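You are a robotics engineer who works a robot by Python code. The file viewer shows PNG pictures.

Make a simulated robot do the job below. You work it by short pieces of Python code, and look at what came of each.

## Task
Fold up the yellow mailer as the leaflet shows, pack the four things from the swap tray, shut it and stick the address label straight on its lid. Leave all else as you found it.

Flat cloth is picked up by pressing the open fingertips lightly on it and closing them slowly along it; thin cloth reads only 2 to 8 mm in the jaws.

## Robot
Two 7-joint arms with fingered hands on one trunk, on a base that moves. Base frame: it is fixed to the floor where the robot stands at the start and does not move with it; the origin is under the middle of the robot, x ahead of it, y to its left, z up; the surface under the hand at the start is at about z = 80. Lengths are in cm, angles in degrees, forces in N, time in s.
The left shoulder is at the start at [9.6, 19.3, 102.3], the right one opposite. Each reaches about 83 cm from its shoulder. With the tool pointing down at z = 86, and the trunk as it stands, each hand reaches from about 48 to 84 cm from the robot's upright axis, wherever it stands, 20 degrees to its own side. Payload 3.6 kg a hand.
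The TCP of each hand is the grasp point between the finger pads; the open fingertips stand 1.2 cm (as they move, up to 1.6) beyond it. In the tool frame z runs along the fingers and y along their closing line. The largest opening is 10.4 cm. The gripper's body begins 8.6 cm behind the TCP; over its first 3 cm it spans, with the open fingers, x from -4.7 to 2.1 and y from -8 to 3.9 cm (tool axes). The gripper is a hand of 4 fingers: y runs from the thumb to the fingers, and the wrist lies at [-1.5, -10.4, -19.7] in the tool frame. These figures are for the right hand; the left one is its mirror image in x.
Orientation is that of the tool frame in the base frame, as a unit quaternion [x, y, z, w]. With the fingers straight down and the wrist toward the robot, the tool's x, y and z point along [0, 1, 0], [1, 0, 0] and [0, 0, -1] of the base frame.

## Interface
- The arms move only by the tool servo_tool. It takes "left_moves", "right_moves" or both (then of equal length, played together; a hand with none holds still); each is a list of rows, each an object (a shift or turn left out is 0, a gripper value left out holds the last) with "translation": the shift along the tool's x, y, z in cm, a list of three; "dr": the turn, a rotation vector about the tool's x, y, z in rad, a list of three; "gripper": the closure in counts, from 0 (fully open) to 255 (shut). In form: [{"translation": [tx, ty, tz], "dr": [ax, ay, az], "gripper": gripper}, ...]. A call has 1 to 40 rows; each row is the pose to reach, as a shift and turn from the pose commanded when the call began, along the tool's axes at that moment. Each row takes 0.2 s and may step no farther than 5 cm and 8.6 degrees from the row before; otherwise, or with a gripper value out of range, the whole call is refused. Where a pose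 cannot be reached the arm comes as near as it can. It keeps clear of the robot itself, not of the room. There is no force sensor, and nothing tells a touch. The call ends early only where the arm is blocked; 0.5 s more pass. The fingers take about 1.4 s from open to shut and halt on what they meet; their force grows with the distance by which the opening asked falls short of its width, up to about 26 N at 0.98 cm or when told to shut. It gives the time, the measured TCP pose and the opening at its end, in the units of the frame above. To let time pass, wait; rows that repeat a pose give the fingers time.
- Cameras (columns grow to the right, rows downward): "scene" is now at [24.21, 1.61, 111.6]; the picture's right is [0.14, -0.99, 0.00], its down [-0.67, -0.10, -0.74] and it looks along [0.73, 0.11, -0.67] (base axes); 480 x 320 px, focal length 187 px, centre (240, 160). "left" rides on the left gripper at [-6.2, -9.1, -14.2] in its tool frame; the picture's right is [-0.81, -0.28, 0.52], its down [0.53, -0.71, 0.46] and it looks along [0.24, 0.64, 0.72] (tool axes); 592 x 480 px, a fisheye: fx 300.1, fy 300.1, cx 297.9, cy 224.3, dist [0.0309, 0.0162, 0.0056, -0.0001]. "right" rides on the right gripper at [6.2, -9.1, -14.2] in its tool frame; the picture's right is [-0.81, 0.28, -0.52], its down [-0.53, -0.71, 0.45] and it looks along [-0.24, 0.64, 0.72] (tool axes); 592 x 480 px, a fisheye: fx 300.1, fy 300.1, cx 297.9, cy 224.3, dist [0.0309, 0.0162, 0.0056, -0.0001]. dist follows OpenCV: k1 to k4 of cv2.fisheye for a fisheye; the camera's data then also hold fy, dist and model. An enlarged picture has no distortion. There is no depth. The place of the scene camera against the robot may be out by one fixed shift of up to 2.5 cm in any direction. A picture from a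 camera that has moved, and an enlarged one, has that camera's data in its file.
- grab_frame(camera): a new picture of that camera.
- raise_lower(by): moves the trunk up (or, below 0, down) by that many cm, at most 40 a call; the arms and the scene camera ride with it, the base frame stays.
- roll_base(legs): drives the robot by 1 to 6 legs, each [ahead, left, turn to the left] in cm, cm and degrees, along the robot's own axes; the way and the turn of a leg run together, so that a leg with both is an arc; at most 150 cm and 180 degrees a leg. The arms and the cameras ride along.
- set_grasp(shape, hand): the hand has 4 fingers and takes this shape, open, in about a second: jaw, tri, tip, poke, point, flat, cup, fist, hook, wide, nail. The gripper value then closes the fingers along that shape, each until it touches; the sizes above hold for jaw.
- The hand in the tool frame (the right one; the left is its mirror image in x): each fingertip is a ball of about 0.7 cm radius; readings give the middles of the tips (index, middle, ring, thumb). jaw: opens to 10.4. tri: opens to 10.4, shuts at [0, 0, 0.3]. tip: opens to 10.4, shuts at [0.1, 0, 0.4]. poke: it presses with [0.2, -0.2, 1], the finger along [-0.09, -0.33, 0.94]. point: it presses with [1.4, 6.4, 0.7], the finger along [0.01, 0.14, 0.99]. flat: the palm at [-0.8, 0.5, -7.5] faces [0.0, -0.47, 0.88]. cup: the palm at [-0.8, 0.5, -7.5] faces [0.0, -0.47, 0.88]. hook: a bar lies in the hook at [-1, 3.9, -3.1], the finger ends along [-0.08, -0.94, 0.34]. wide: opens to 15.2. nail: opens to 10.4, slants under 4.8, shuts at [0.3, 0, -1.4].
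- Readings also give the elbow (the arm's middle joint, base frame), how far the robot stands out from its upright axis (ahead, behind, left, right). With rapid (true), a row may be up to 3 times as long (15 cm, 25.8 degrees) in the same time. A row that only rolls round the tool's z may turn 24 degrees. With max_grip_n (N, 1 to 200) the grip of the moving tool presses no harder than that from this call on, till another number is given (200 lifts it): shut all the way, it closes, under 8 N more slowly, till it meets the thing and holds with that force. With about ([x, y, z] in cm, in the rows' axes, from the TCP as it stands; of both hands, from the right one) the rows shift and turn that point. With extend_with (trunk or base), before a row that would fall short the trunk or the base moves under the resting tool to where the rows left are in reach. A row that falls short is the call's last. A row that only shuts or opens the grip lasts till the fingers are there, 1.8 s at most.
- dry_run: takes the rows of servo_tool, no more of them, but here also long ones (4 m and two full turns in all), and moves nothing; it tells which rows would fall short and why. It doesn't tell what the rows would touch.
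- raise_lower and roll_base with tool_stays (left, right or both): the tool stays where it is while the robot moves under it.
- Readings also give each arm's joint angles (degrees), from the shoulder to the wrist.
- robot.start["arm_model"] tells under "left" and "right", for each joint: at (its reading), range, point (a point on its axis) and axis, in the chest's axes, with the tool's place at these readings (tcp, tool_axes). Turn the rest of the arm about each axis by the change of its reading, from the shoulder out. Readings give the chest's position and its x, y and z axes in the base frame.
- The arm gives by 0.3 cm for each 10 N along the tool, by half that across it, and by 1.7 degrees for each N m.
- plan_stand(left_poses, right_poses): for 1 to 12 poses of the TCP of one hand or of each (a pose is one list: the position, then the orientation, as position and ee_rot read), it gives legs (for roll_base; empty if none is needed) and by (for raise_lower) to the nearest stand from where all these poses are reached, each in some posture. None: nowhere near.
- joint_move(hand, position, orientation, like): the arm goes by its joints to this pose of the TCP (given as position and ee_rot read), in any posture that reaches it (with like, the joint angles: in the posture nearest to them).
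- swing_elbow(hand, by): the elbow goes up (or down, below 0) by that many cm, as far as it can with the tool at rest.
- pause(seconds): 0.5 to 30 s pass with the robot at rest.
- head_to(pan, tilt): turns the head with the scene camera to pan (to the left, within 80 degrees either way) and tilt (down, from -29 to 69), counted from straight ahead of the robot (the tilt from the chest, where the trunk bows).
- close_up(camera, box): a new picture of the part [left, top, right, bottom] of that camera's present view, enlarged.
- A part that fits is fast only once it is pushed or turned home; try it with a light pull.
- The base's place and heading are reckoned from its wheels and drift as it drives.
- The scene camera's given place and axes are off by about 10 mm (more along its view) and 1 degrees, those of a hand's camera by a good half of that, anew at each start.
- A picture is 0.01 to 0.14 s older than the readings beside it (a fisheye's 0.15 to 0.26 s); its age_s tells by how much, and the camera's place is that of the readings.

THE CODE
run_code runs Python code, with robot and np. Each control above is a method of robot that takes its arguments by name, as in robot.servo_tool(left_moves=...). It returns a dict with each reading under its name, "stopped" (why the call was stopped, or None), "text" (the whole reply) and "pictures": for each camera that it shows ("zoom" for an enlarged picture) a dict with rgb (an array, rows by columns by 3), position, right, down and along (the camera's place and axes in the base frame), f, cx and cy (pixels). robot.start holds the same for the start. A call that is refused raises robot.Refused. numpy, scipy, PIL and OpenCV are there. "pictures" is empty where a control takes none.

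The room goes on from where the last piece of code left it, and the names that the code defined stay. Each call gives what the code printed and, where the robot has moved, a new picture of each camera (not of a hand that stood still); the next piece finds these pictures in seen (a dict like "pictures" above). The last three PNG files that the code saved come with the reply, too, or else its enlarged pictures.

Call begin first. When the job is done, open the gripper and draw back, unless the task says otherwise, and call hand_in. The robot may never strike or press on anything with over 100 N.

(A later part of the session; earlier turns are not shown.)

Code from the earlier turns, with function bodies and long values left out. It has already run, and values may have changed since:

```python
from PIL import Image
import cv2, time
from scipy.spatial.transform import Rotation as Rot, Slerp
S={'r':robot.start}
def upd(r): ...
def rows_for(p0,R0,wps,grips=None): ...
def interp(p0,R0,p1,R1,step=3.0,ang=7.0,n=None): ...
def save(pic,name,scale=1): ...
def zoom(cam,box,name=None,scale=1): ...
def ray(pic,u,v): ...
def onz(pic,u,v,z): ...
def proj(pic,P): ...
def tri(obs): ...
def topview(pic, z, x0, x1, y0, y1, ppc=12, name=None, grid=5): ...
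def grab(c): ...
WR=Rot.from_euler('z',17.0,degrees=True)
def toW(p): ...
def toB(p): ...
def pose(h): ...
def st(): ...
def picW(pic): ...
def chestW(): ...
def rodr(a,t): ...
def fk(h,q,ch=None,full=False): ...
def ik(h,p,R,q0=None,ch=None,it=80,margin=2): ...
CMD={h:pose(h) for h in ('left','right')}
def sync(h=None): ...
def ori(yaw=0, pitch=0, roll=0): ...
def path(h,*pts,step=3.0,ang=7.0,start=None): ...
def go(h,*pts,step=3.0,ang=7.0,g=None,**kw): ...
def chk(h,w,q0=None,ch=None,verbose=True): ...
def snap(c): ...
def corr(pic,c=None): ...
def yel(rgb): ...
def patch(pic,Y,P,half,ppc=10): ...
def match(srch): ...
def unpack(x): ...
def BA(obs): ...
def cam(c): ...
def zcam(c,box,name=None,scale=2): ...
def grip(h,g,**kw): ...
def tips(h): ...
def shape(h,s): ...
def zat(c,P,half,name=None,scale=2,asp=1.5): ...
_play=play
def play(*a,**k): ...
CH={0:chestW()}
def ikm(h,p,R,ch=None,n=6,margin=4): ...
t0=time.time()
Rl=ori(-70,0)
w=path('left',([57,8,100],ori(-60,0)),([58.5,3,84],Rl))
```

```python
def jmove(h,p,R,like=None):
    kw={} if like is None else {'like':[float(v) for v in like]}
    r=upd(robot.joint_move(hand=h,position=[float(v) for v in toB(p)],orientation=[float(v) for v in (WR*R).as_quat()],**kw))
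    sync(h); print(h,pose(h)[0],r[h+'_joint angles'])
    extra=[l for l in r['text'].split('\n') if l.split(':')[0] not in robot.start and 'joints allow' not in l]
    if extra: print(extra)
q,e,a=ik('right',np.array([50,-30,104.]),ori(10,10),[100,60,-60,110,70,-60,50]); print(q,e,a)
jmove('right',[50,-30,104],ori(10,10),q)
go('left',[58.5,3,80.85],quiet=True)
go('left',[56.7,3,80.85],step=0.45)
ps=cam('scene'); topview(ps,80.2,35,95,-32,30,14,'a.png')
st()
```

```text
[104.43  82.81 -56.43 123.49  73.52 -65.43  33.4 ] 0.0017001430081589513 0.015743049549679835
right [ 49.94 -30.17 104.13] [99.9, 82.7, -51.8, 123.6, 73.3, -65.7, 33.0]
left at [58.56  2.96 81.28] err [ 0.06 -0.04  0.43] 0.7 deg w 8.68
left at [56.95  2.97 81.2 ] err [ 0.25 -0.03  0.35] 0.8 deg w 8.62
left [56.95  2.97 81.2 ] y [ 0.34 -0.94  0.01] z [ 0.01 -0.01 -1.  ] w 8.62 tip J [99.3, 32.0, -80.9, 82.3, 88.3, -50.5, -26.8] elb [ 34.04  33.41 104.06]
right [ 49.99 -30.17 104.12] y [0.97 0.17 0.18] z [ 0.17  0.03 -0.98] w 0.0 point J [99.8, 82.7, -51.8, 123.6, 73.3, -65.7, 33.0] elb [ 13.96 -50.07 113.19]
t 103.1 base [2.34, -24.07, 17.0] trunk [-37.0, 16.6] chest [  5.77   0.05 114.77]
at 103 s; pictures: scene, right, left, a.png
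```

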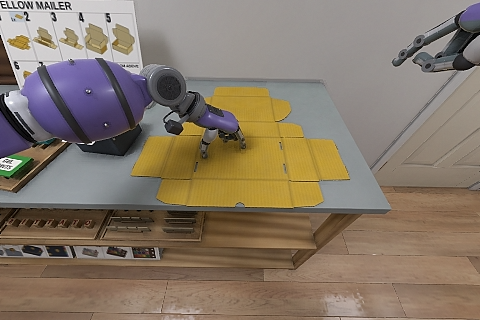

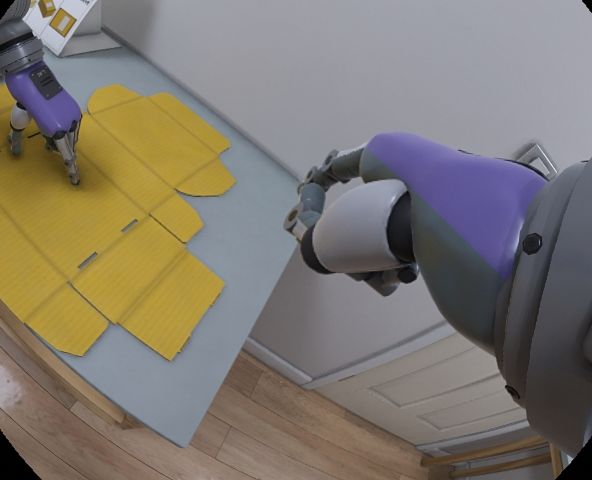

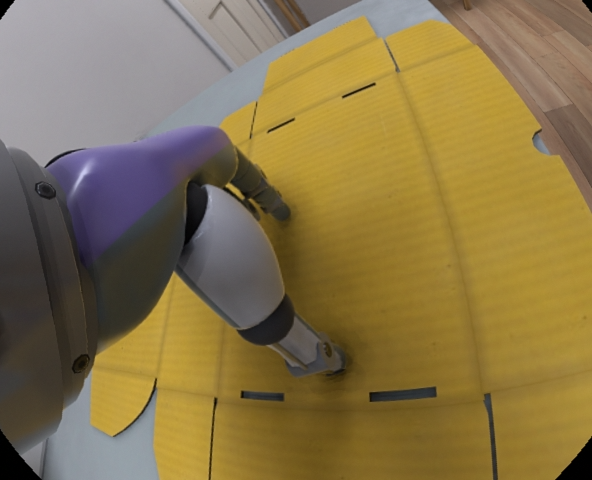

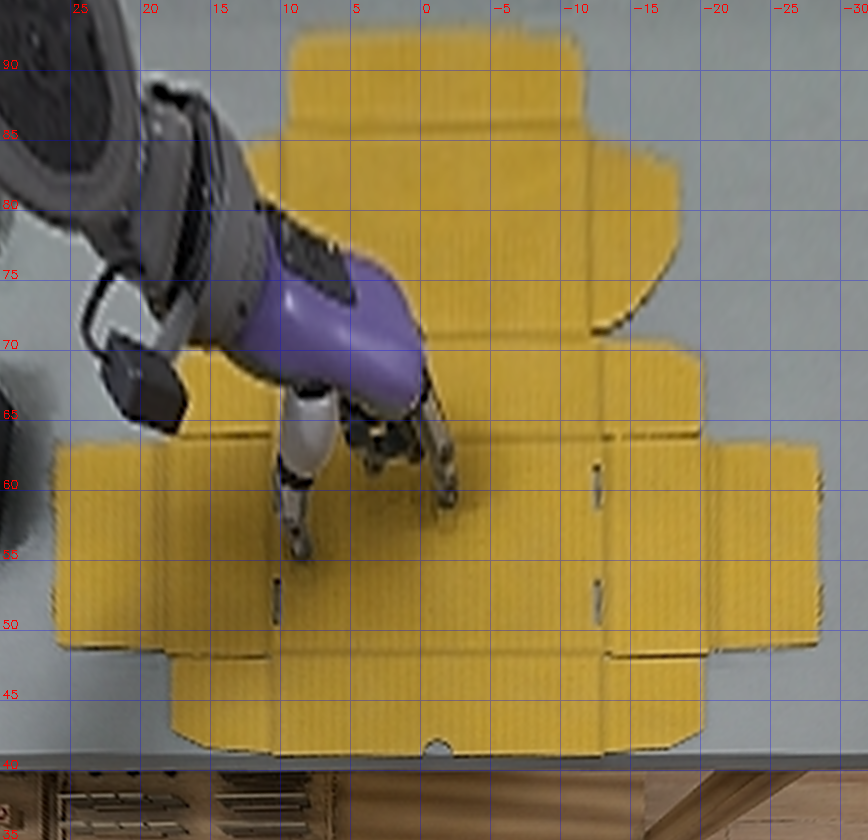

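```python
print(S['r']['left_fingertips']); print(tips('left'))
zat('right',tips('left')[[0,3]].mean(0),60,'a.png')
zat('scene',tips('left')[[0,3]].mean(0),28,'b.png')
```

```text
[[0.01, 5.23, 0.47], [0.91, -0.41, -4.71], [2.47, -0.71, -5.43], [-0.01, -5.6, 0.15]]
[[58.76 -1.94 80.8 ]
 [57.61  3.71 85.91]
 [58.97  4.54 86.64]
 [55.02  8.22 80.98]]
at 107 s; pictures: a.png, b.png
```

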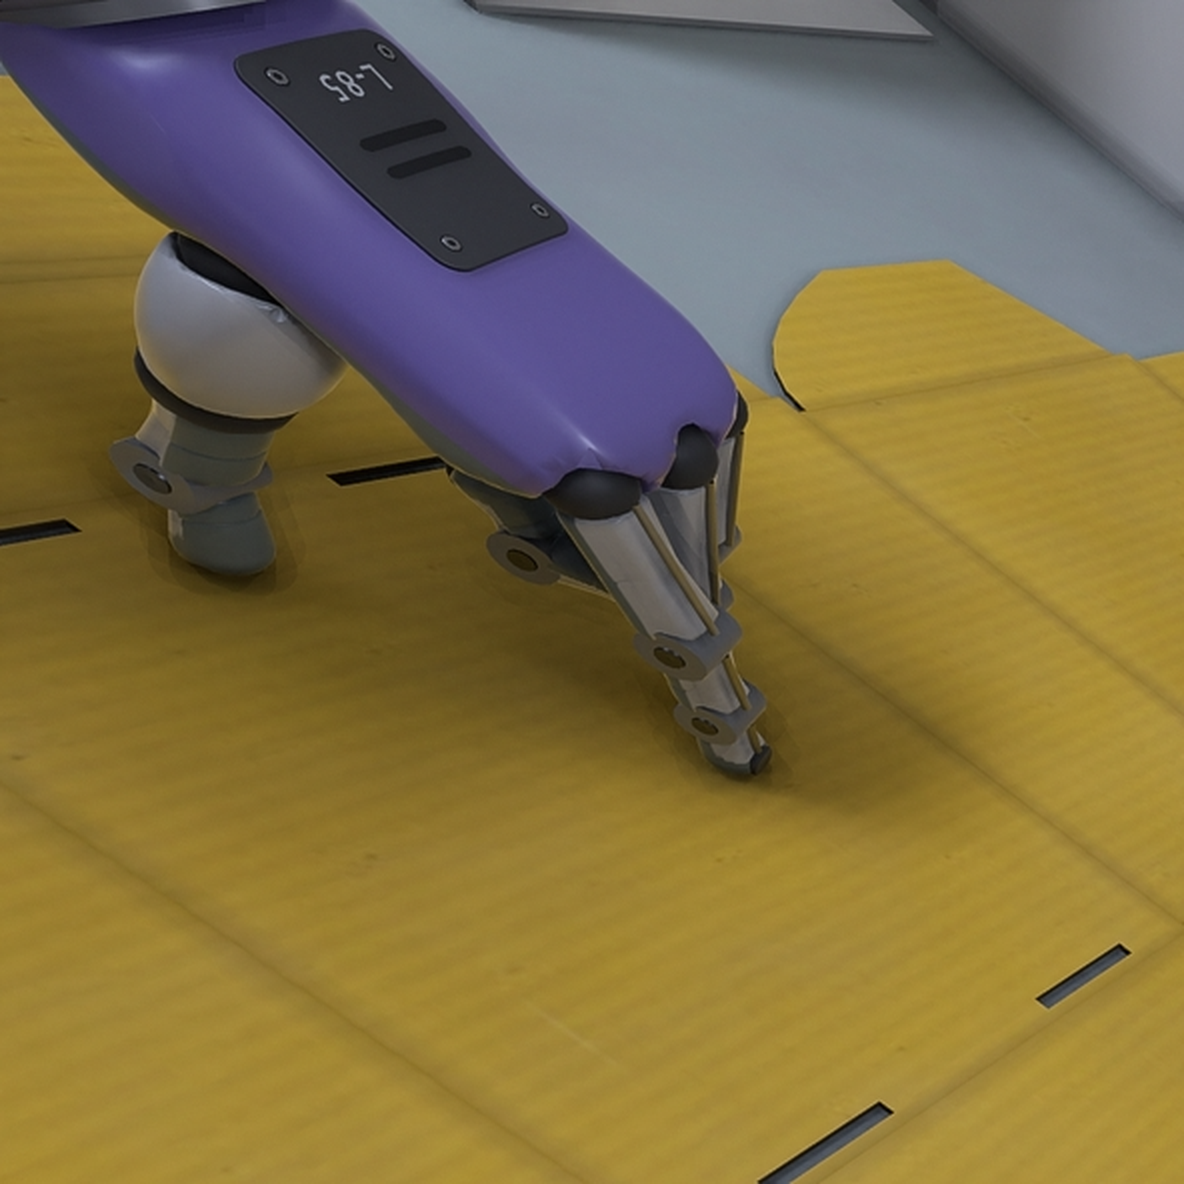

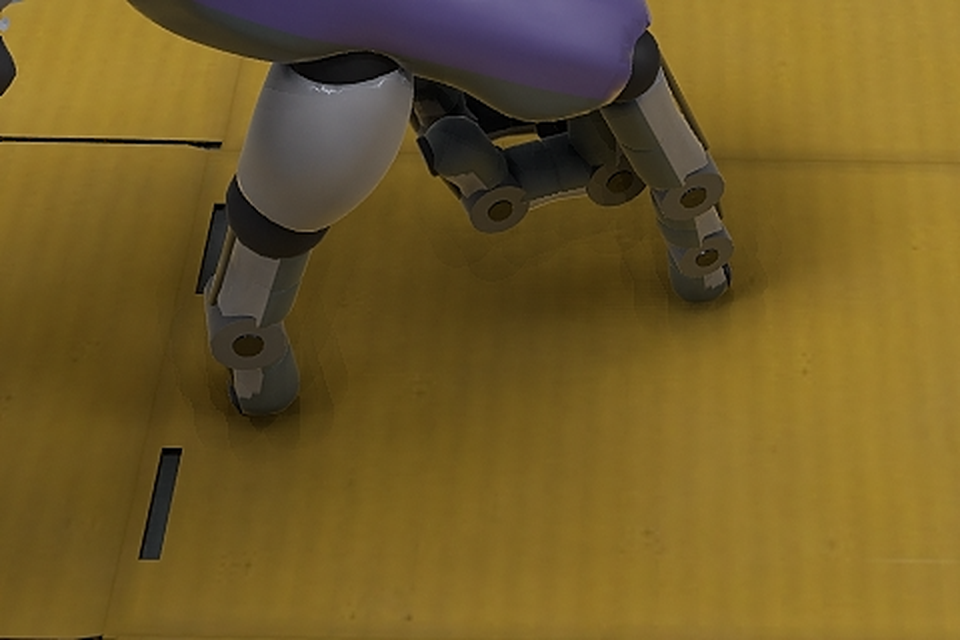

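```python
def at(h,tip,P,R):
    # TCP pose that puts tool-frame point 'tip' at P
    return (np.array(P,float)-R.apply(np.array(tip,float)),R)
shape('right','nail'); grip('right',190,quiet=True)
ti=np.array(S['r']['right_fingertips'][0]); print(S['r']['right_fingertips'])
Rn=ori(10,-8)
w=path('right',at('right',ti,[65,-25.5,90],Rn),at('right',ti,[65,-25.5,82.5],Rn)); chk('right',w)
play(Rr=w)
for z in (81.4,81.1,80.9,80.7,80.5):
    go('right',at('right',ti,[65,-25.5,z],Rn),quiet=True); print(z,pose('right')[0]-CMD['right'][0],tips('right')[[0,3]],S['r']['right_fingertips'][0])
    if (pose('right')[0]-CMD['right'][0])[2]>0.15: break
zat('left',tips('right')[0],45,'a.png',1.5)
zat('scene',tips('right')[0],26,'b.png')
```

```text
[[0.28, 1.94, -1.5], [-0.94, -0.31, -4.77], [-2.52, -0.71, -5.49], [0.26, -2.11, -1.59]]
right worst 0.00 cm 0.0 deg q [ 92.  46. -65.  77.  61. -62.  20.]
right at [ 62.96 -25.9   81.12] err [ 0.01  0.25 -0.16] 0.2 deg w 2.73
81.4 [-0.09  0.19 -0.17] [[ 65.1  -25.4   81.1 ]
 [ 60.98 -26.03  81.88]] [0.15, 2.13, -1.4]
81.1 [-0.04  0.03 -0.09] [[ 65.16 -25.57  80.87]
 [ 61.04 -26.18  81.67]] [0.15, 2.13, -1.4]
80.9 [ 0.24  0.14 -0.11] [[ 65.29 -25.37  80.66]
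 [ 61.31 -26.07  81.44]] [0.25, 2.0, -1.39]
80.7 [0.28 0.17 0.1 ] [[ 65.26 -25.37  80.65]
 [ 61.34 -26.05  81.44]] [0.24, 1.94, -1.34]
80.5 [0.07 0.13 0.29] [[ 65.07 -25.44  80.85]
 [ 61.12 -26.08  81.42]] [0.21, 1.93, -1.55]
at 120 s; pictures: scene, right, a.png, b.png
```

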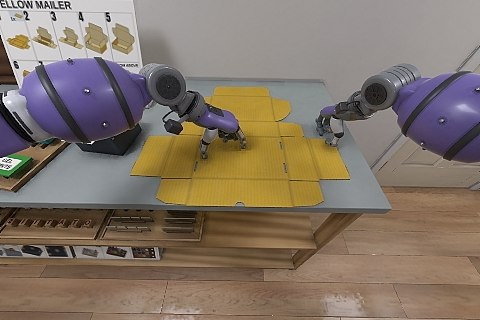

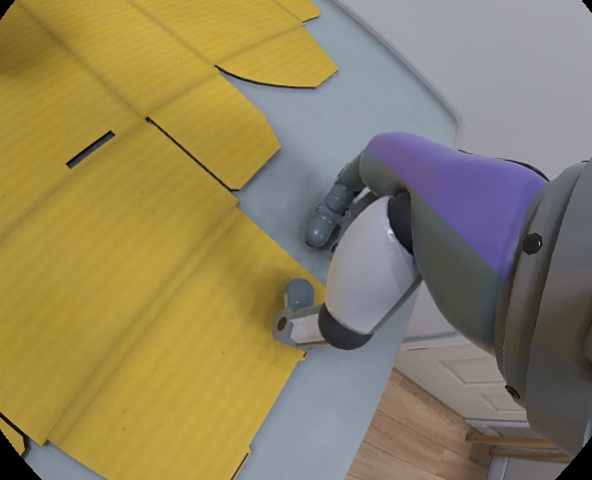

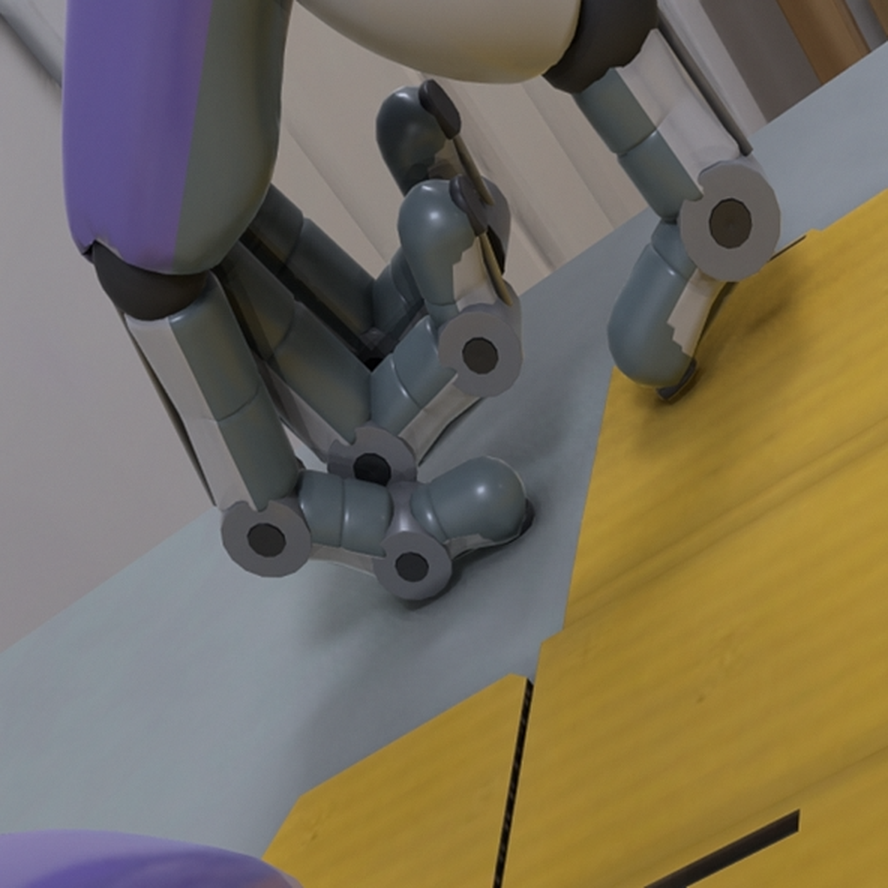

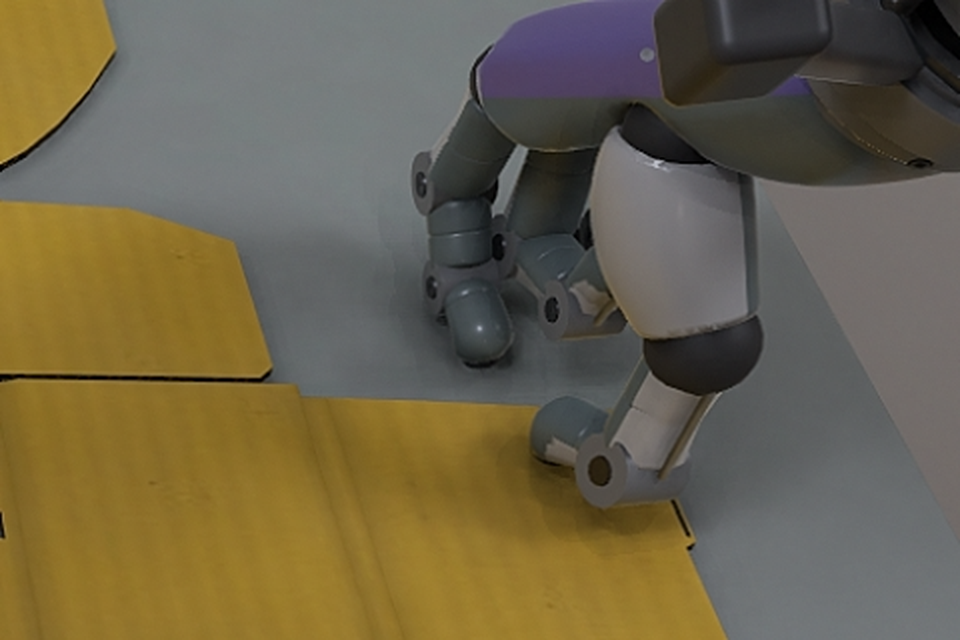

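```python
go('right',at('right',ti,[64.9,-25.5,80.65],Rn),quiet=True)
ims=[]
for x in (64.0,63.5,63.1):
    go('right',at('right',ti,[x,-25.5,80.65],Rn),step=0.4,quiet=True); print(x,pose('right')[0]-CMD['right'][0],tips('right')[0],S['r']['right_fingertips'][0])
    ims.append(np.asarray(zat('left',[63.5,-25.5,81],24)['rgb']))
Image.fromarray(np.hstack(ims)).resize((1350,450)).save('a.png')
zat('right',[63,-25,80.5],45,'b.png',1.3)
```

```text
right at [ 62.3  -25.93  79.68] err [0.35 0.22 0.25] 0.5 deg w 2.91
64.0 [0.35 0.22 0.25] [ 64.77 -25.33  80.63] [0.16, 2.39, -1.27]
63.5 [ 0.1  -0.02  0.14] [ 63.68 -25.59  80.65] [0.2, 2.04, -1.36]
63.1 [0.26 0.1  0.27] [ 63.62 -25.44  80.68] [0.19, 2.23, -1.28]
at 128 s; pictures: scene, right, a.png, b.png
```

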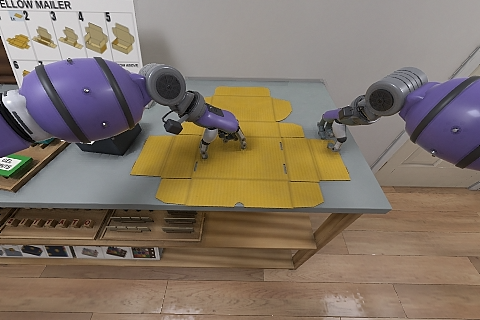

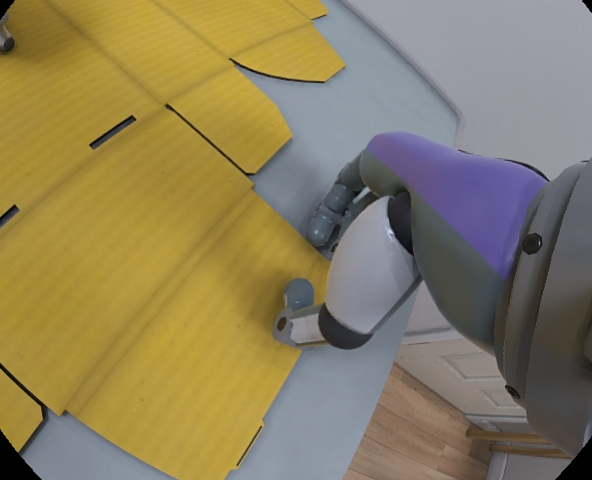

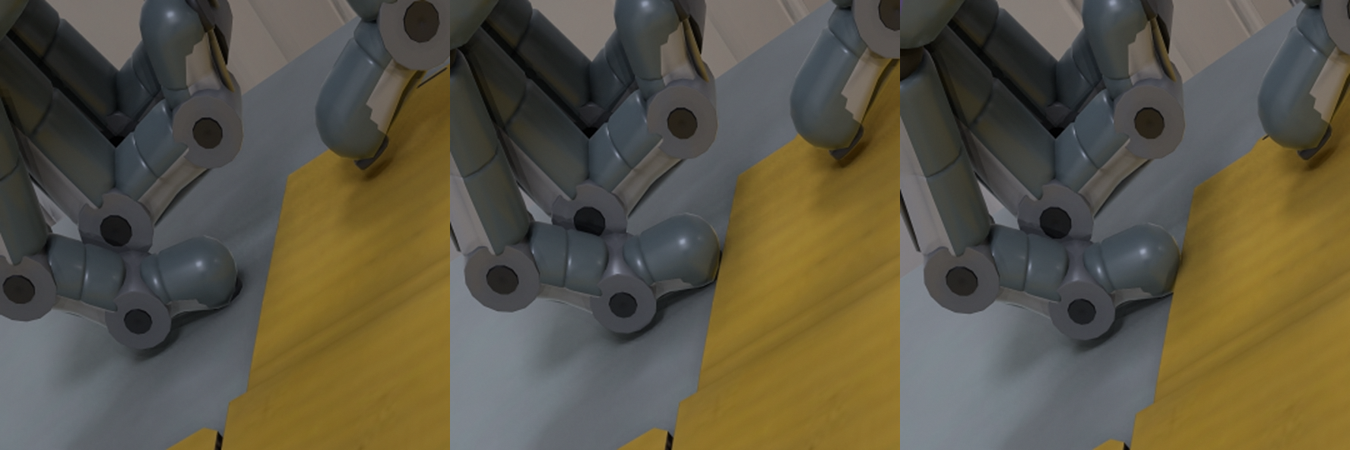

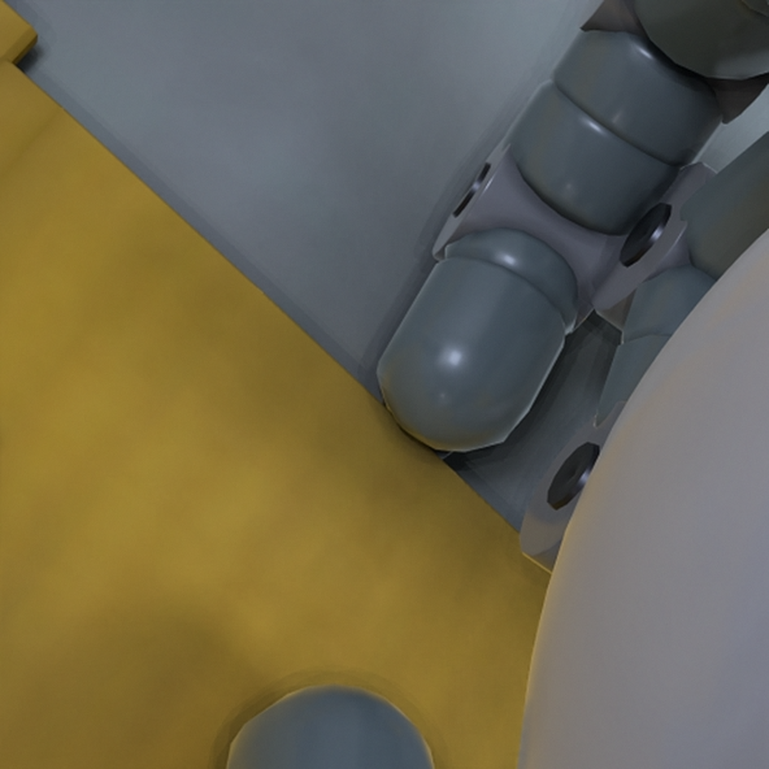

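```python
ims=[]
for z in (81.4,82.6):
    go('right',at('right',ti,[63.2,-25.5,z],Rn),step=0.4,quiet=True); print(z,pose('right')[0]-CMD['right'][0],tips('right')[0],S['r']['right_fingertips'][0])
    ims.append(np.asarray(zat('left',[62,-24,81],45)['rgb']))
Image.fromarray(np.hstack(ims)).save('a.png')
```

```text
81.4 [-0.1   0.23 -0.13] [ 63.23 -25.39  80.94] [0.14, 2.09, -1.2]
82.6 [-0.22  0.26 -0.01] [ 63.14 -25.25  82.35] [0.24, 2.12, -1.29]
at 132 s; pictures: scene, right, a.png
```

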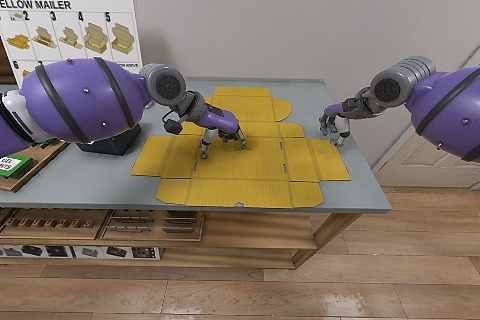

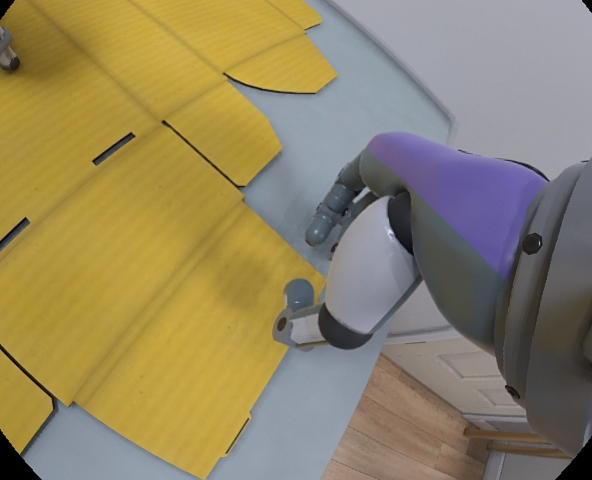

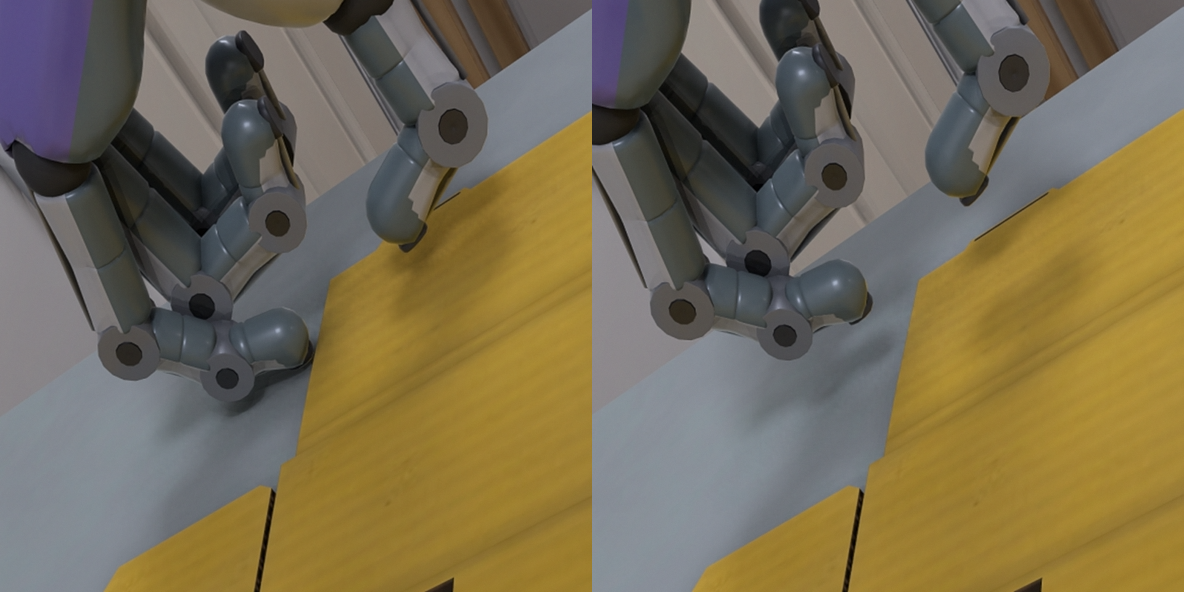

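```python
BX=dict(x=55.98,y=-1.25,yaw=0.,F=0,B=0,L=0,T=0,DL=0,DR=0,eFL=0,eFR=0,eBL=0,eBR=0,SL=0,SR=0,PL=0,PR=0,IL=0,IR=0,z=80.12,pitch=0.,roll=0.)
def T4(R=np.eye(3),t=(0,0,0)):
    M=np.eye(4);M[:3,:3]=R;M[:3,3]=t;return M
def hinge(P,origin,dirdeg,ang):
    # child frame: x = outward along panel, y = along hinge, z = inner face normal
    return P@T4(rodr([0,0,1],np.radians(dirdeg)),[origin[0],origin[1],0])@T4(rodr([0,1,0],-np.radians(ang)))
def frames(b):
    f={}; f['floor']=T4(Rot.from_euler('ZYX',[b['yaw'],b['pitch'],b['roll']],degrees=True).as_matrix(),[b['x'],b['y'],b['z']])
    f['F']=hinge(f['floor'],(-7.7,0),180,b['F']); f['B']=hinge(f['floor'],(7.7,0),0,b['B'])
    f['eFL']=hinge(f['F'],(0,-11.8),-90,b['eFL']); f['eFR']=hinge(f['F'],(0,11.8),90,b['eFR'])
    f['eBL']=hinge(f['B'],(0,11.8),90,b['eBL']); f['eBR']=hinge(f['B'],(0,-11.8),-90,b['eBR'])
    f['L']=hinge(f['B'],(7.27,0),0,b['L']); f['T']=hinge(f['L'],(14.96,0),0,b['T'])
    f['DL']=hinge(f['L'],(0,11.08),90,b['DL']); f['DR']=hinge(f['L'],(0,-11.08),-90,b['DR'])
    for s,sg in (('L',1),('R',-1)):
        f['S'+s]=hinge(f['floor'],(0,12.15*sg),90*sg,b['S'+s]); f['P'+s]=hinge(f['S'+s],(7.25,0),0,b['P'+s]); f['I'+s]=hinge(f['P'+s],(0.75,0),0,b['I'+s])
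    return f
rect=lambda a,b,h:[(a,-h),(b,-h),(b,h),(a,h)]
ear=[(0,0.45),(6.8,0.45),(7.25,0.9),(7.25,5.7),(4.9,6.85),(0,7.1)]
dust=[(0,0.2),(1.3,0.55),(3.3,1.9),(5.0,4.1),(6.35,6.7),(6.35,12.1),(0,14.3)]
ng=lambda P:[(a,-b) for a,b in P]
POLY={'floor':rect(-7.7,7.7,12.15),'F':rect(0,7.28,11.8),'B':rect(0,7.27,11.8),'eFL':ear,'eFR':ng(ear),'eBL':ng(ear),'eBR':ear,'L':rect(0,14.96,11.08),
 'T':[(0,-10.5),(5.5,-10.5),(6.75,-9.2),(6.75,9.2),(5.5,10.5),(0,10.5)],'DL':ng(dust),'DR':dust,
 'SL':rect(0,7.25,7.75),'SR':rect(0,7.25,7.75),'PL':rect(0,.75,7.2),'PR':rect(0,.75,7.2),'IL':rect(0,7.05,7.13),'IR':rect(0,7.05,7.13)}
SLOTS=[[(sx*a,sy*b) for a,b in [(2.42,11.27),(5.68,11.27),(5.68,11.77),(2.42,11.77)]] for sx in(1,-1) for sy in (1,-1)]
def pt(k,a,b_,c=0,b=None): return (frames(b or BX)[k]@np.array([a,b_,c,1.]))[:3]
def overlay(pic,name=None,b=None,scale=1,keys=None,pts=None):
    b=b or BX; f=frames(b); im=np.asarray(pic['rgb']).astype(np.uint8)
    if scale!=1: im=cv2.resize(im,None,fx=scale,fy=scale,interpolation=cv2.INTER_CUBIC)
    im=np.ascontiguousarray(im)
    L=[(k,P) for k,P in POLY.items() if keys is None or k in keys]+[('floor',s) for s in SLOTS]
    for k,P in L:
        P=np.array(P+[P[0]],float); Q=np.concatenate([np.linspace(P[i],P[i+1],8) for i in range(len(P)-1)])
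        X=(f[k]@np.c_[Q,np.zeros(len(Q)),np.ones(len(Q))].T).T[:,:3]
        if ((X-pic['position'])@pic['along']).min()<1: continue
        uv=(proj(pic,X)+0.5)*scale-0.5
        cv2.polylines(im,[(uv*16).astype(np.int32)],False,(255,0,0) if k[0] in 'fFBL' else (0,60,255),1,cv2.LINE_AA,4)
    if pts is not None:
        for u,v in (proj(pic,pts)+0.5)*scale-0.5: cv2.circle(im,(int(u),int(v)),3,(0,255,0),1)
    if name: Image.fromarray(im).save(name)
    return im
go('right',at('right',ti,[60,-28,92],Rn),quiet=True)
z=zat('scene',[57,-1,80],85); overlay(z,'a.png',scale=2.2)
overlay(cam('right'),'b.png',scale=1.5)
```

```text
at 137 s; pictures: scene, right, a.png, b.png
```

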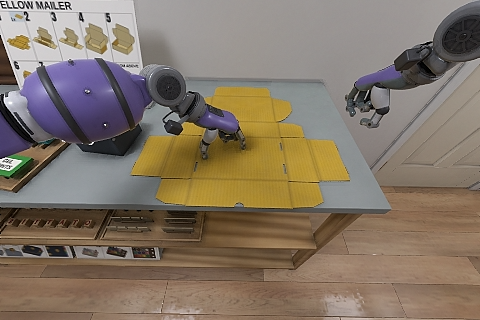

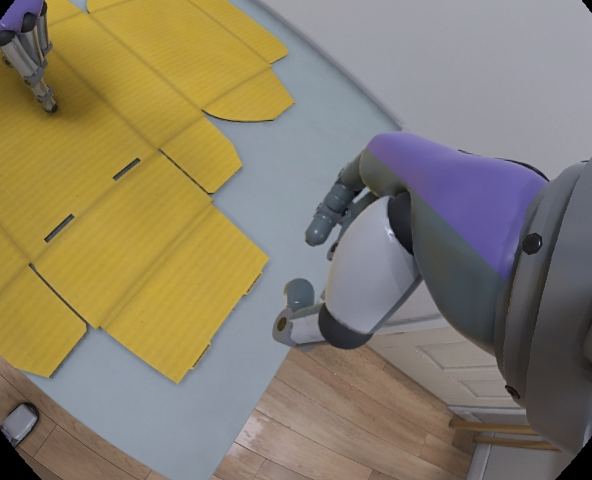

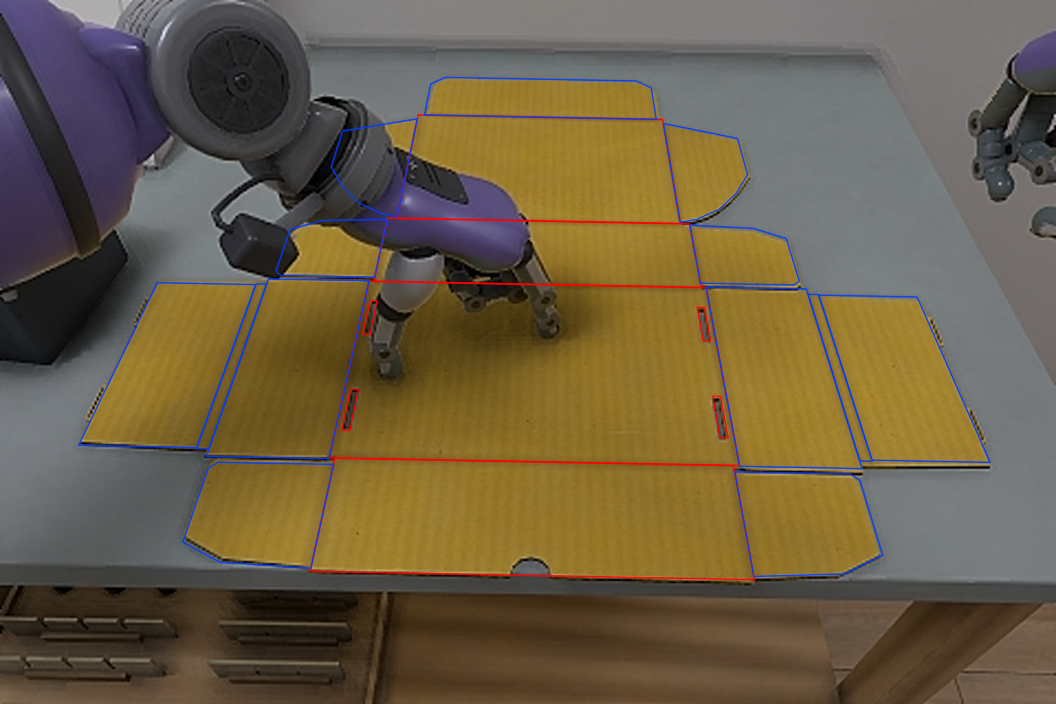

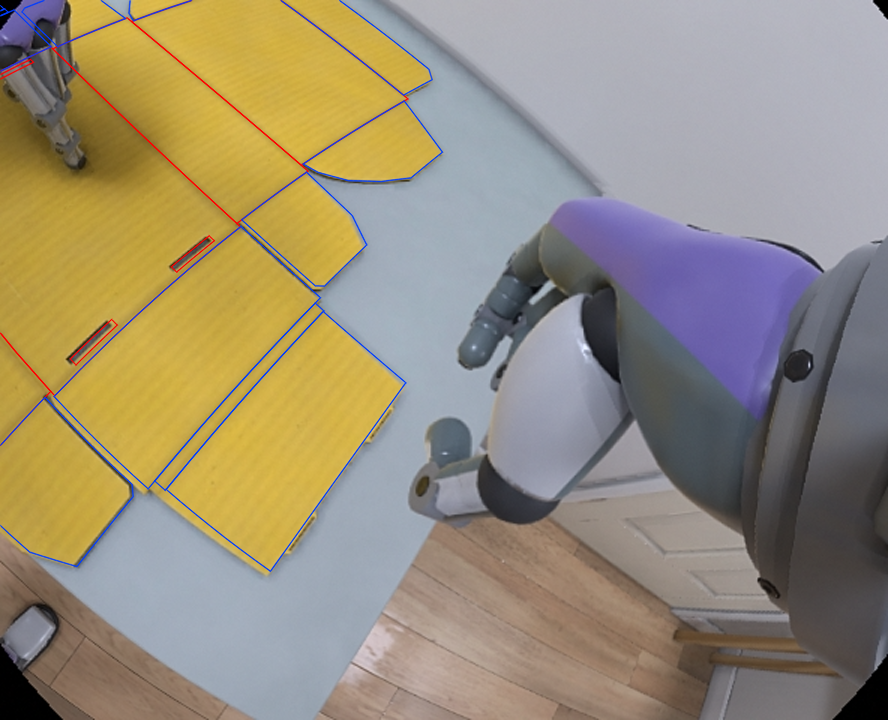

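```python
go('left',[56.7,3,92],quiet=True)
shape('left','nail'); grip('left',190,quiet=True)
tl=np.array(S['r']['left_fingertips'][0]); print(S['r']['left_fingertips'])
tl=np.array([-0.25,2.0,-1.42]); ti=np.array([0.25,2.0,-1.42])
RnL=ori(-15,-12); RnR=ori(15,-12)
wl=path('left',at('left',tl,[65,21,93],RnL),at('left',tl,[65,21,83],RnL)); wr=path('right',at('right',ti,[65,-23.5,90],RnR),at('right',ti,[65,-23.5,83],RnR))
chk('left',wl+path('left',at('left',tl,[54,21,81],RnL),start=wl[-1])); chk('right',wr)
play(wl,wr)
play(path('left',at('left',tl,[64.8,21,80.85],RnL),step=1),path('right',at('right',ti,[64.8,-23.5,80.85],RnR),step=1))
print(tips('left')[[0,3]],tips('right')[[0,3]])
```

```text
[[-0.3, 1.97, -1.41], [0.91, -0.41, -4.71], [2.47, -0.71, -5.43], [-0.15, -2.12, -1.49]]
left worst 0.00 cm 0.0 deg q [102.  58. -89. 105.  61. -59.  40.]
right worst 0.00 cm 0.0 deg q [ 95.  42. -66.  74.  65. -66.  14.]
left at [62.63 21.82 81.98] err [-0.26 -0.   -0.05] 0.3 deg w 2.66
right at [ 63.32 -24.16  81.68] err [ 0.43  0.16 -0.35] 0.4 deg w 2.63
left at [62.69 21.94 79.99] err [0.   0.11 0.11] 0.2 deg w 2.67
right at [ 62.97 -24.28  79.76] err [ 0.28  0.04 -0.12] 0.2 deg w 2.67
[[64.76 21.07 80.96]
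 [60.86 22.31 81.87]] [[ 65.08 -23.5   80.75]
 [ 61.09 -24.53  81.67]]
at 147 s; pictures: scene, right, left
```

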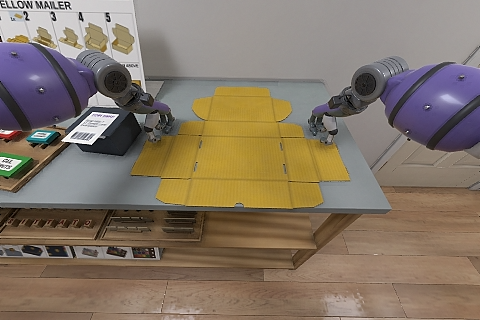

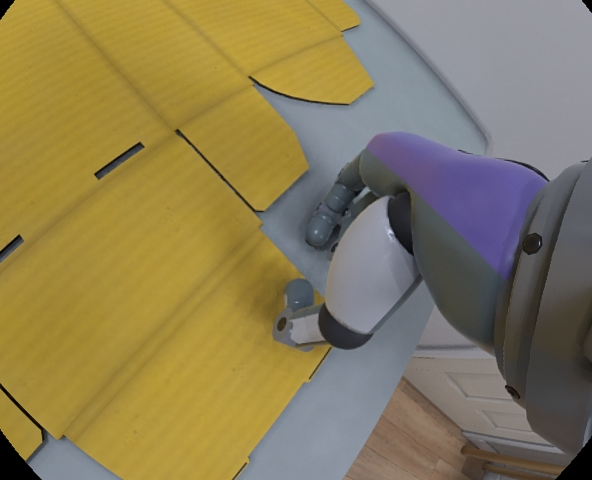

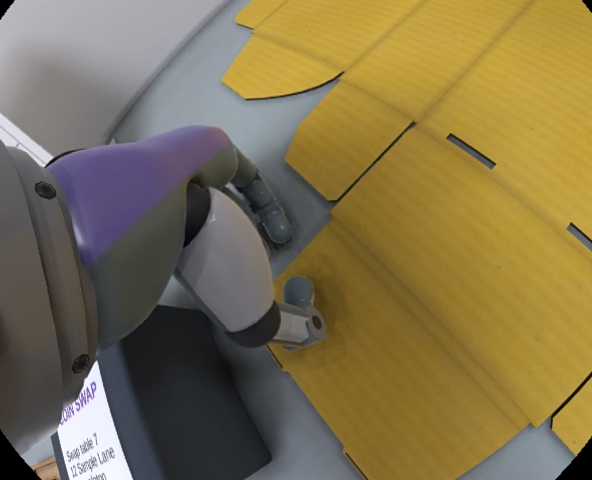

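```python
play(path('left',at('left',tl,[64.6,21,80.7],RnL),at('left',tl,[60,21,80.7],RnL),step=0.6),path('right',at('right',ti,[64.6,-23.5,80.78],RnR),at('right',ti,[60,-23.5,80.78],RnR),step=0.6))
print(tips('left')[[0,3]],tips('right')[[0,3]])
BX['x']=55.98-3.6
z=zat('scene',[55,-1,80],90); overlay(z,'a.png',scale=2)
```

```text
left at [58.   21.8  79.85] err [ 0.11 -0.03  0.12] 0.5 deg w 2.65
right at [ 58.04 -24.07  79.73] err [ 0.15  0.25 -0.08] 0.6 deg w 2.74
[[60.21 20.93 80.77]
 [56.16 22.17 81.72]] [[ 60.15 -23.3   80.73]
 [ 56.15 -24.32  81.63]]
at 149 s; pictures: scene, right, left, a.png
```

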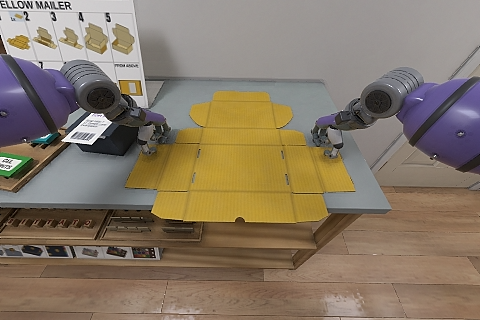

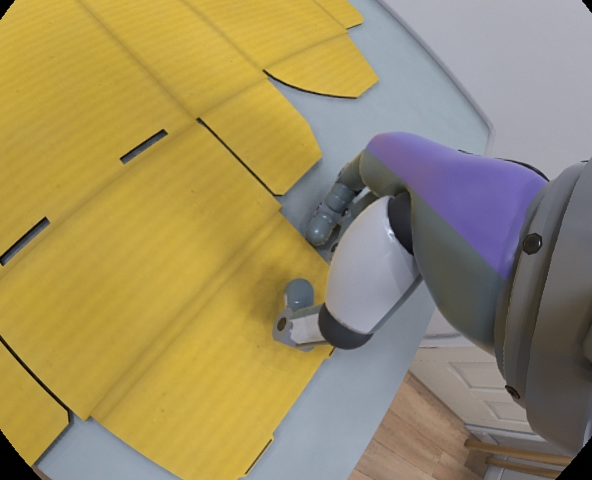

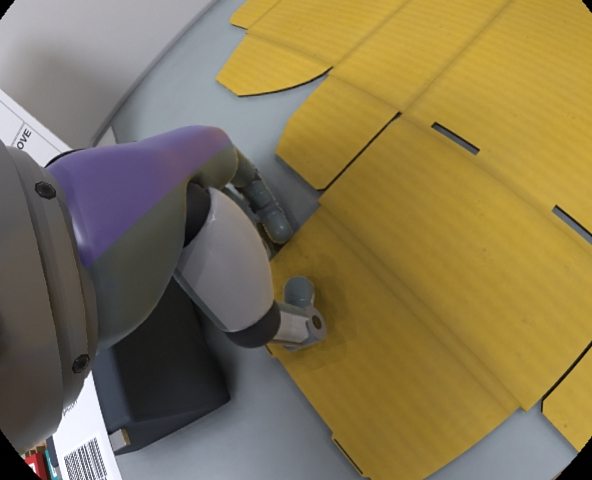

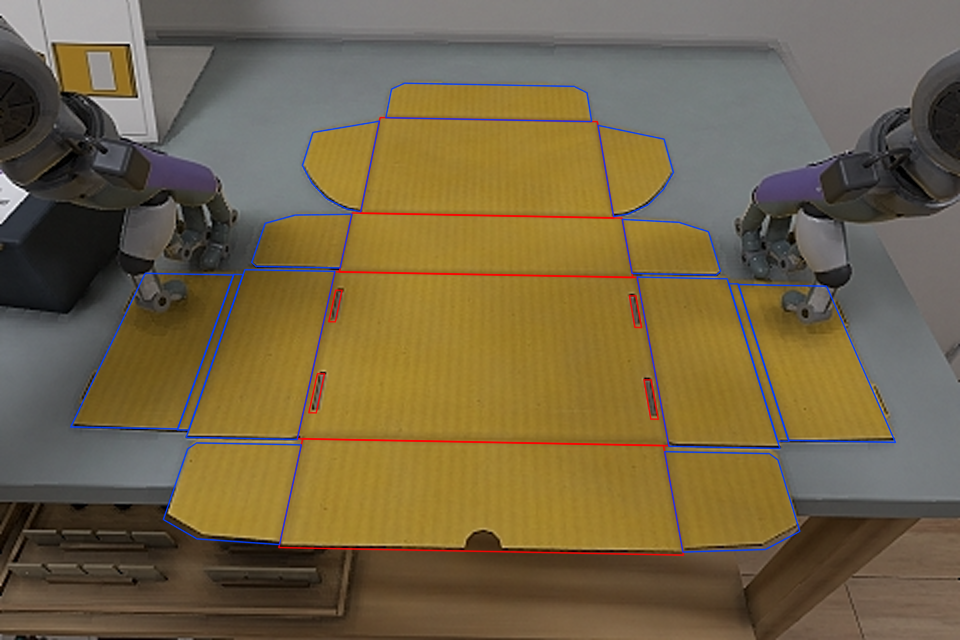

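```python
play(path('left',at('left',tl,[59.8,21,82.2],RnL),step=0.4),path('right',at('right',ti,[59.8,-23.5,82.2],RnR),step=0.4))
BX['x']=52.45
z=zat('scene',[55,-1,80],90); overlay(z,'a.png',scale=2)
```

```text
left at [57.72 21.84 81.2 ] err [ 0.03  0.02 -0.03] 0.4 deg w 2.7
right at [ 57.78 -24.16  81.03] err [ 0.09  0.16 -0.2 ] 0.3 deg w 2.62
at 151 s; pictures: scene, right, left, a.png
```

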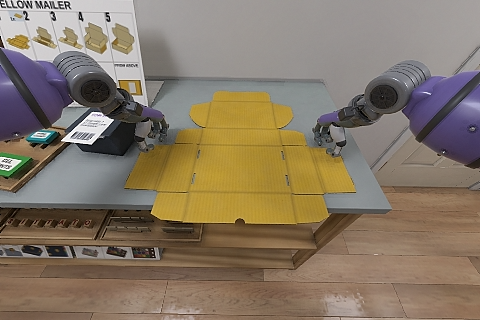

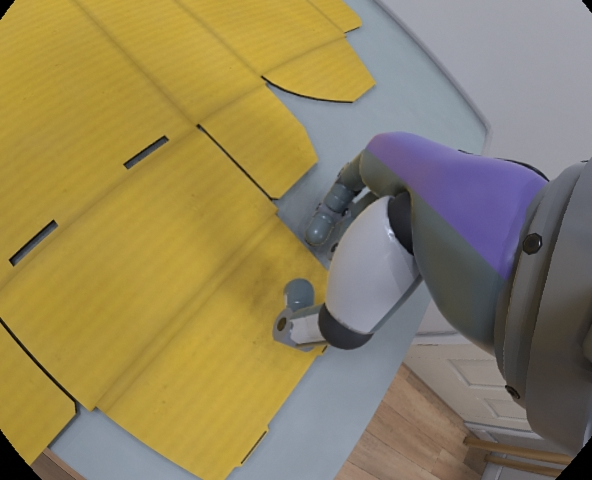

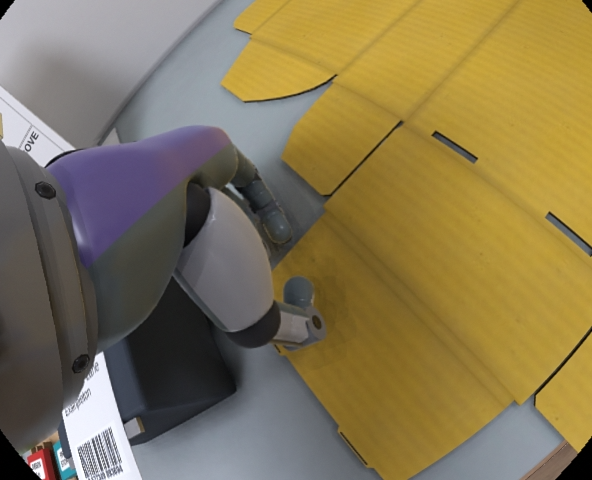

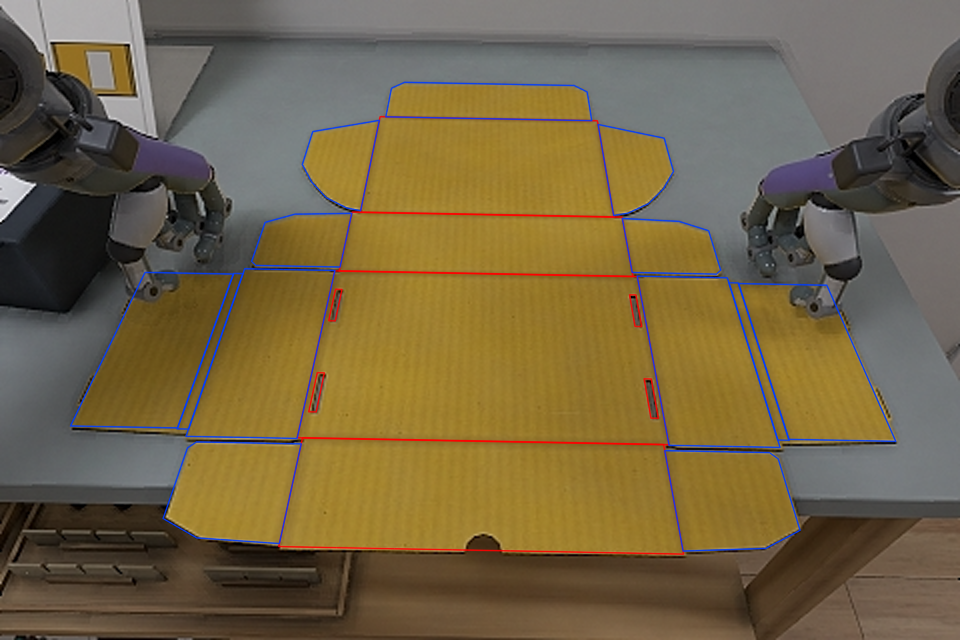

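```python
BX['x']=52.3
play(path('left',at('left',tl,[60,19,93],RnL)),path('right',at('right',ti,[60,-23.5,93],RnR)),quiet=True)
shape('left','tip'); shape('right','point')
TP={'right':np.array([1.38,5.9,0.18]),'left':np.array([-1.38,5.9,0.18])}
print(S['r']['right_fingertips'])
Rl=ori(-80,0)
go('left',([55.5,4,92],Rl),([55.5,2,83],Rl),quiet=True)
go('left',[55.5,2,80.9],step=0.7)
def ball(k,ang,r,s,off=-0.85,b=None):
    bb=dict(b or BX); bb[k]=ang; return pt(k,r,s,off,bb)
def frontarc(a0,a1,s=2.5,n=None):
    out=[]
    for a in np.linspace(a0,a1,n or int(abs(a1-a0)/6)+2):
        out.append(at('right',TP['right'],ball('F',a,5.7,s),ori(25,np.interp(a,[0,60,140],[62,50,35]))))
    return out
w0=frontarc(-12,-12,n=1)[0]; print(w0[0],ball('F',-12,5.7,2.5))
w=path('right',([45,-26,93],ori(25,25)),(w0[0]+np.array([-3,-12,8]),ori(25,55)),(w0[0]+np.array([-4,-2,0]),w0[1]),w0)
_,q=chk('right',w); chk('right',frontarc(-12,130),q)
```

```text
[[1.46, 6.54, -0.04], [-1.0, -0.82, -5.38], [-2.48, -0.94, -5.99], [1.82, 3.39, -2.83]]
left at [55.36  1.85 81.1 ] err [-0.14 -0.15  0.2 ] 0.4 deg w 9.77
[37.13 -6.24 72.98] [39.2  -3.75 78.1 ]
right worst 0.01 cm 0.0 deg q [  72.   39. -127.  103.  -84.  -90.  129.]
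right worst 0.01 cm 0.0 deg q [  98.   53. -122.  133.  -40.  -65.  108.]
at 159 s; pictures: scene, right, left
```

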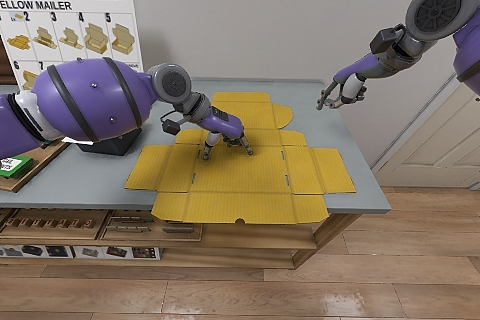

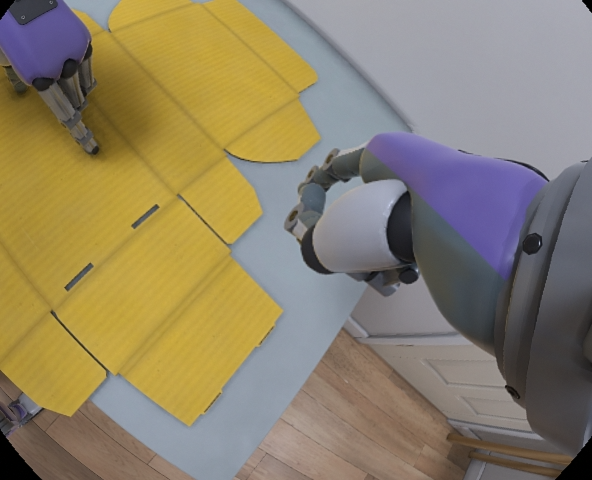

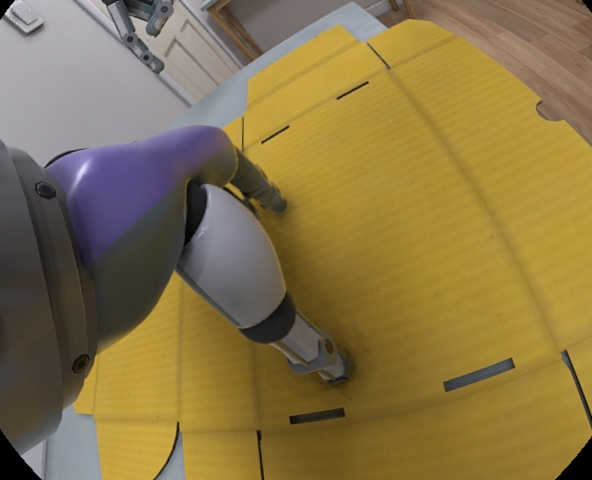

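```python
def dry(h,w):
    r=robot.dry_run(**{h+'_moves':rows_for(*CMD[h],w[:40])}); print(r['text'][:700]); return r
upd(robot.pause(seconds=0.5)); print(S['r']['right_fingertips'])
TP['right']=np.array(S['r']['right_fingertips'][0])
w0=frontarc(-12,-12,n=1)[0]
key=[([45,-26,93],ori(25,25)),(w0[0]+np.array([-3,-12,12]),ori(25,55)),(w0[0]+np.array([-5,-2,0]),w0[1]),w0]
dry('right',key+frontarc(-12,130,n=8))
```

```text
[[1.42, 6.29, 0.04], [-1.03, -0.71, -5.79], [-2.46, -1.0, -6.17], [1.83, 3.09, -2.63]]
every row is in reach
right fingertips at the last pose, as now bent (base frame): [[49.0, -13.5, 85.0], [43.8, -21.4, 85.4], [44.5, -22.8, 85.5], [45.6, -16.0, 85.2]]
at 161 s; pictures: scene
```

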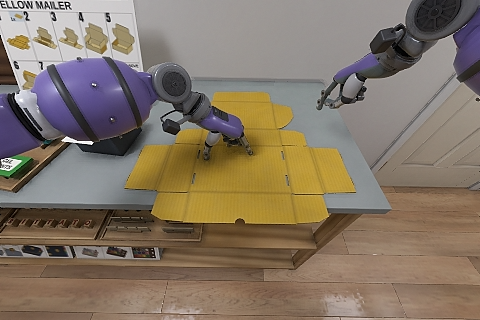

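```python
ok=go('right',*key)
print(tips('right')[0]); st()
if ok:
    play(Rr=frontarc(-12,45)); print(tips('right')[0],ball('F',45,5.7,2.5))
    BX['F']=45
z=zat('scene',[55,-1,80],90); overlay(z,'a.png',scale=2)
```

```text
right at [37.18 -6.08 72.33] err [ 0.08  0.21 -0.24] 0.3 deg w 9.62
[39.21 -3.57 77.83]
left [55.49  1.94 81.17] y [ 0.17 -0.99  0.01] z [ 0.01 -0.01 -1.  ] w 8.5 tip J [99.5, 30.4, -80.8, 80.6, 95.1, -54.0, -39.1] elb [ 34.22  32.57 103.72]
right [37.18 -6.08 72.33] y [0.43 0.2  0.88] z [ 0.8   0.37 -0.47] w 9.62 point J [63.3, 41.7, -116.2, 101.6, -89.0, -83.2, 128.9] elb [ 20.16 -38.11  91.86]
t 168.0 base [2.34, -24.08, 17.0] trunk [-37.0, 16.6] chest [  5.75   0.04 114.59]
right at [37.01 -6.44 78.25] err [-0.1   0.21 -0.3 ] 0.2 deg w 9.62
[39.77 -3.59 83.25] [39.97 -3.75 83.55]
at 171 s; pictures: scene, right, left, a.png
```

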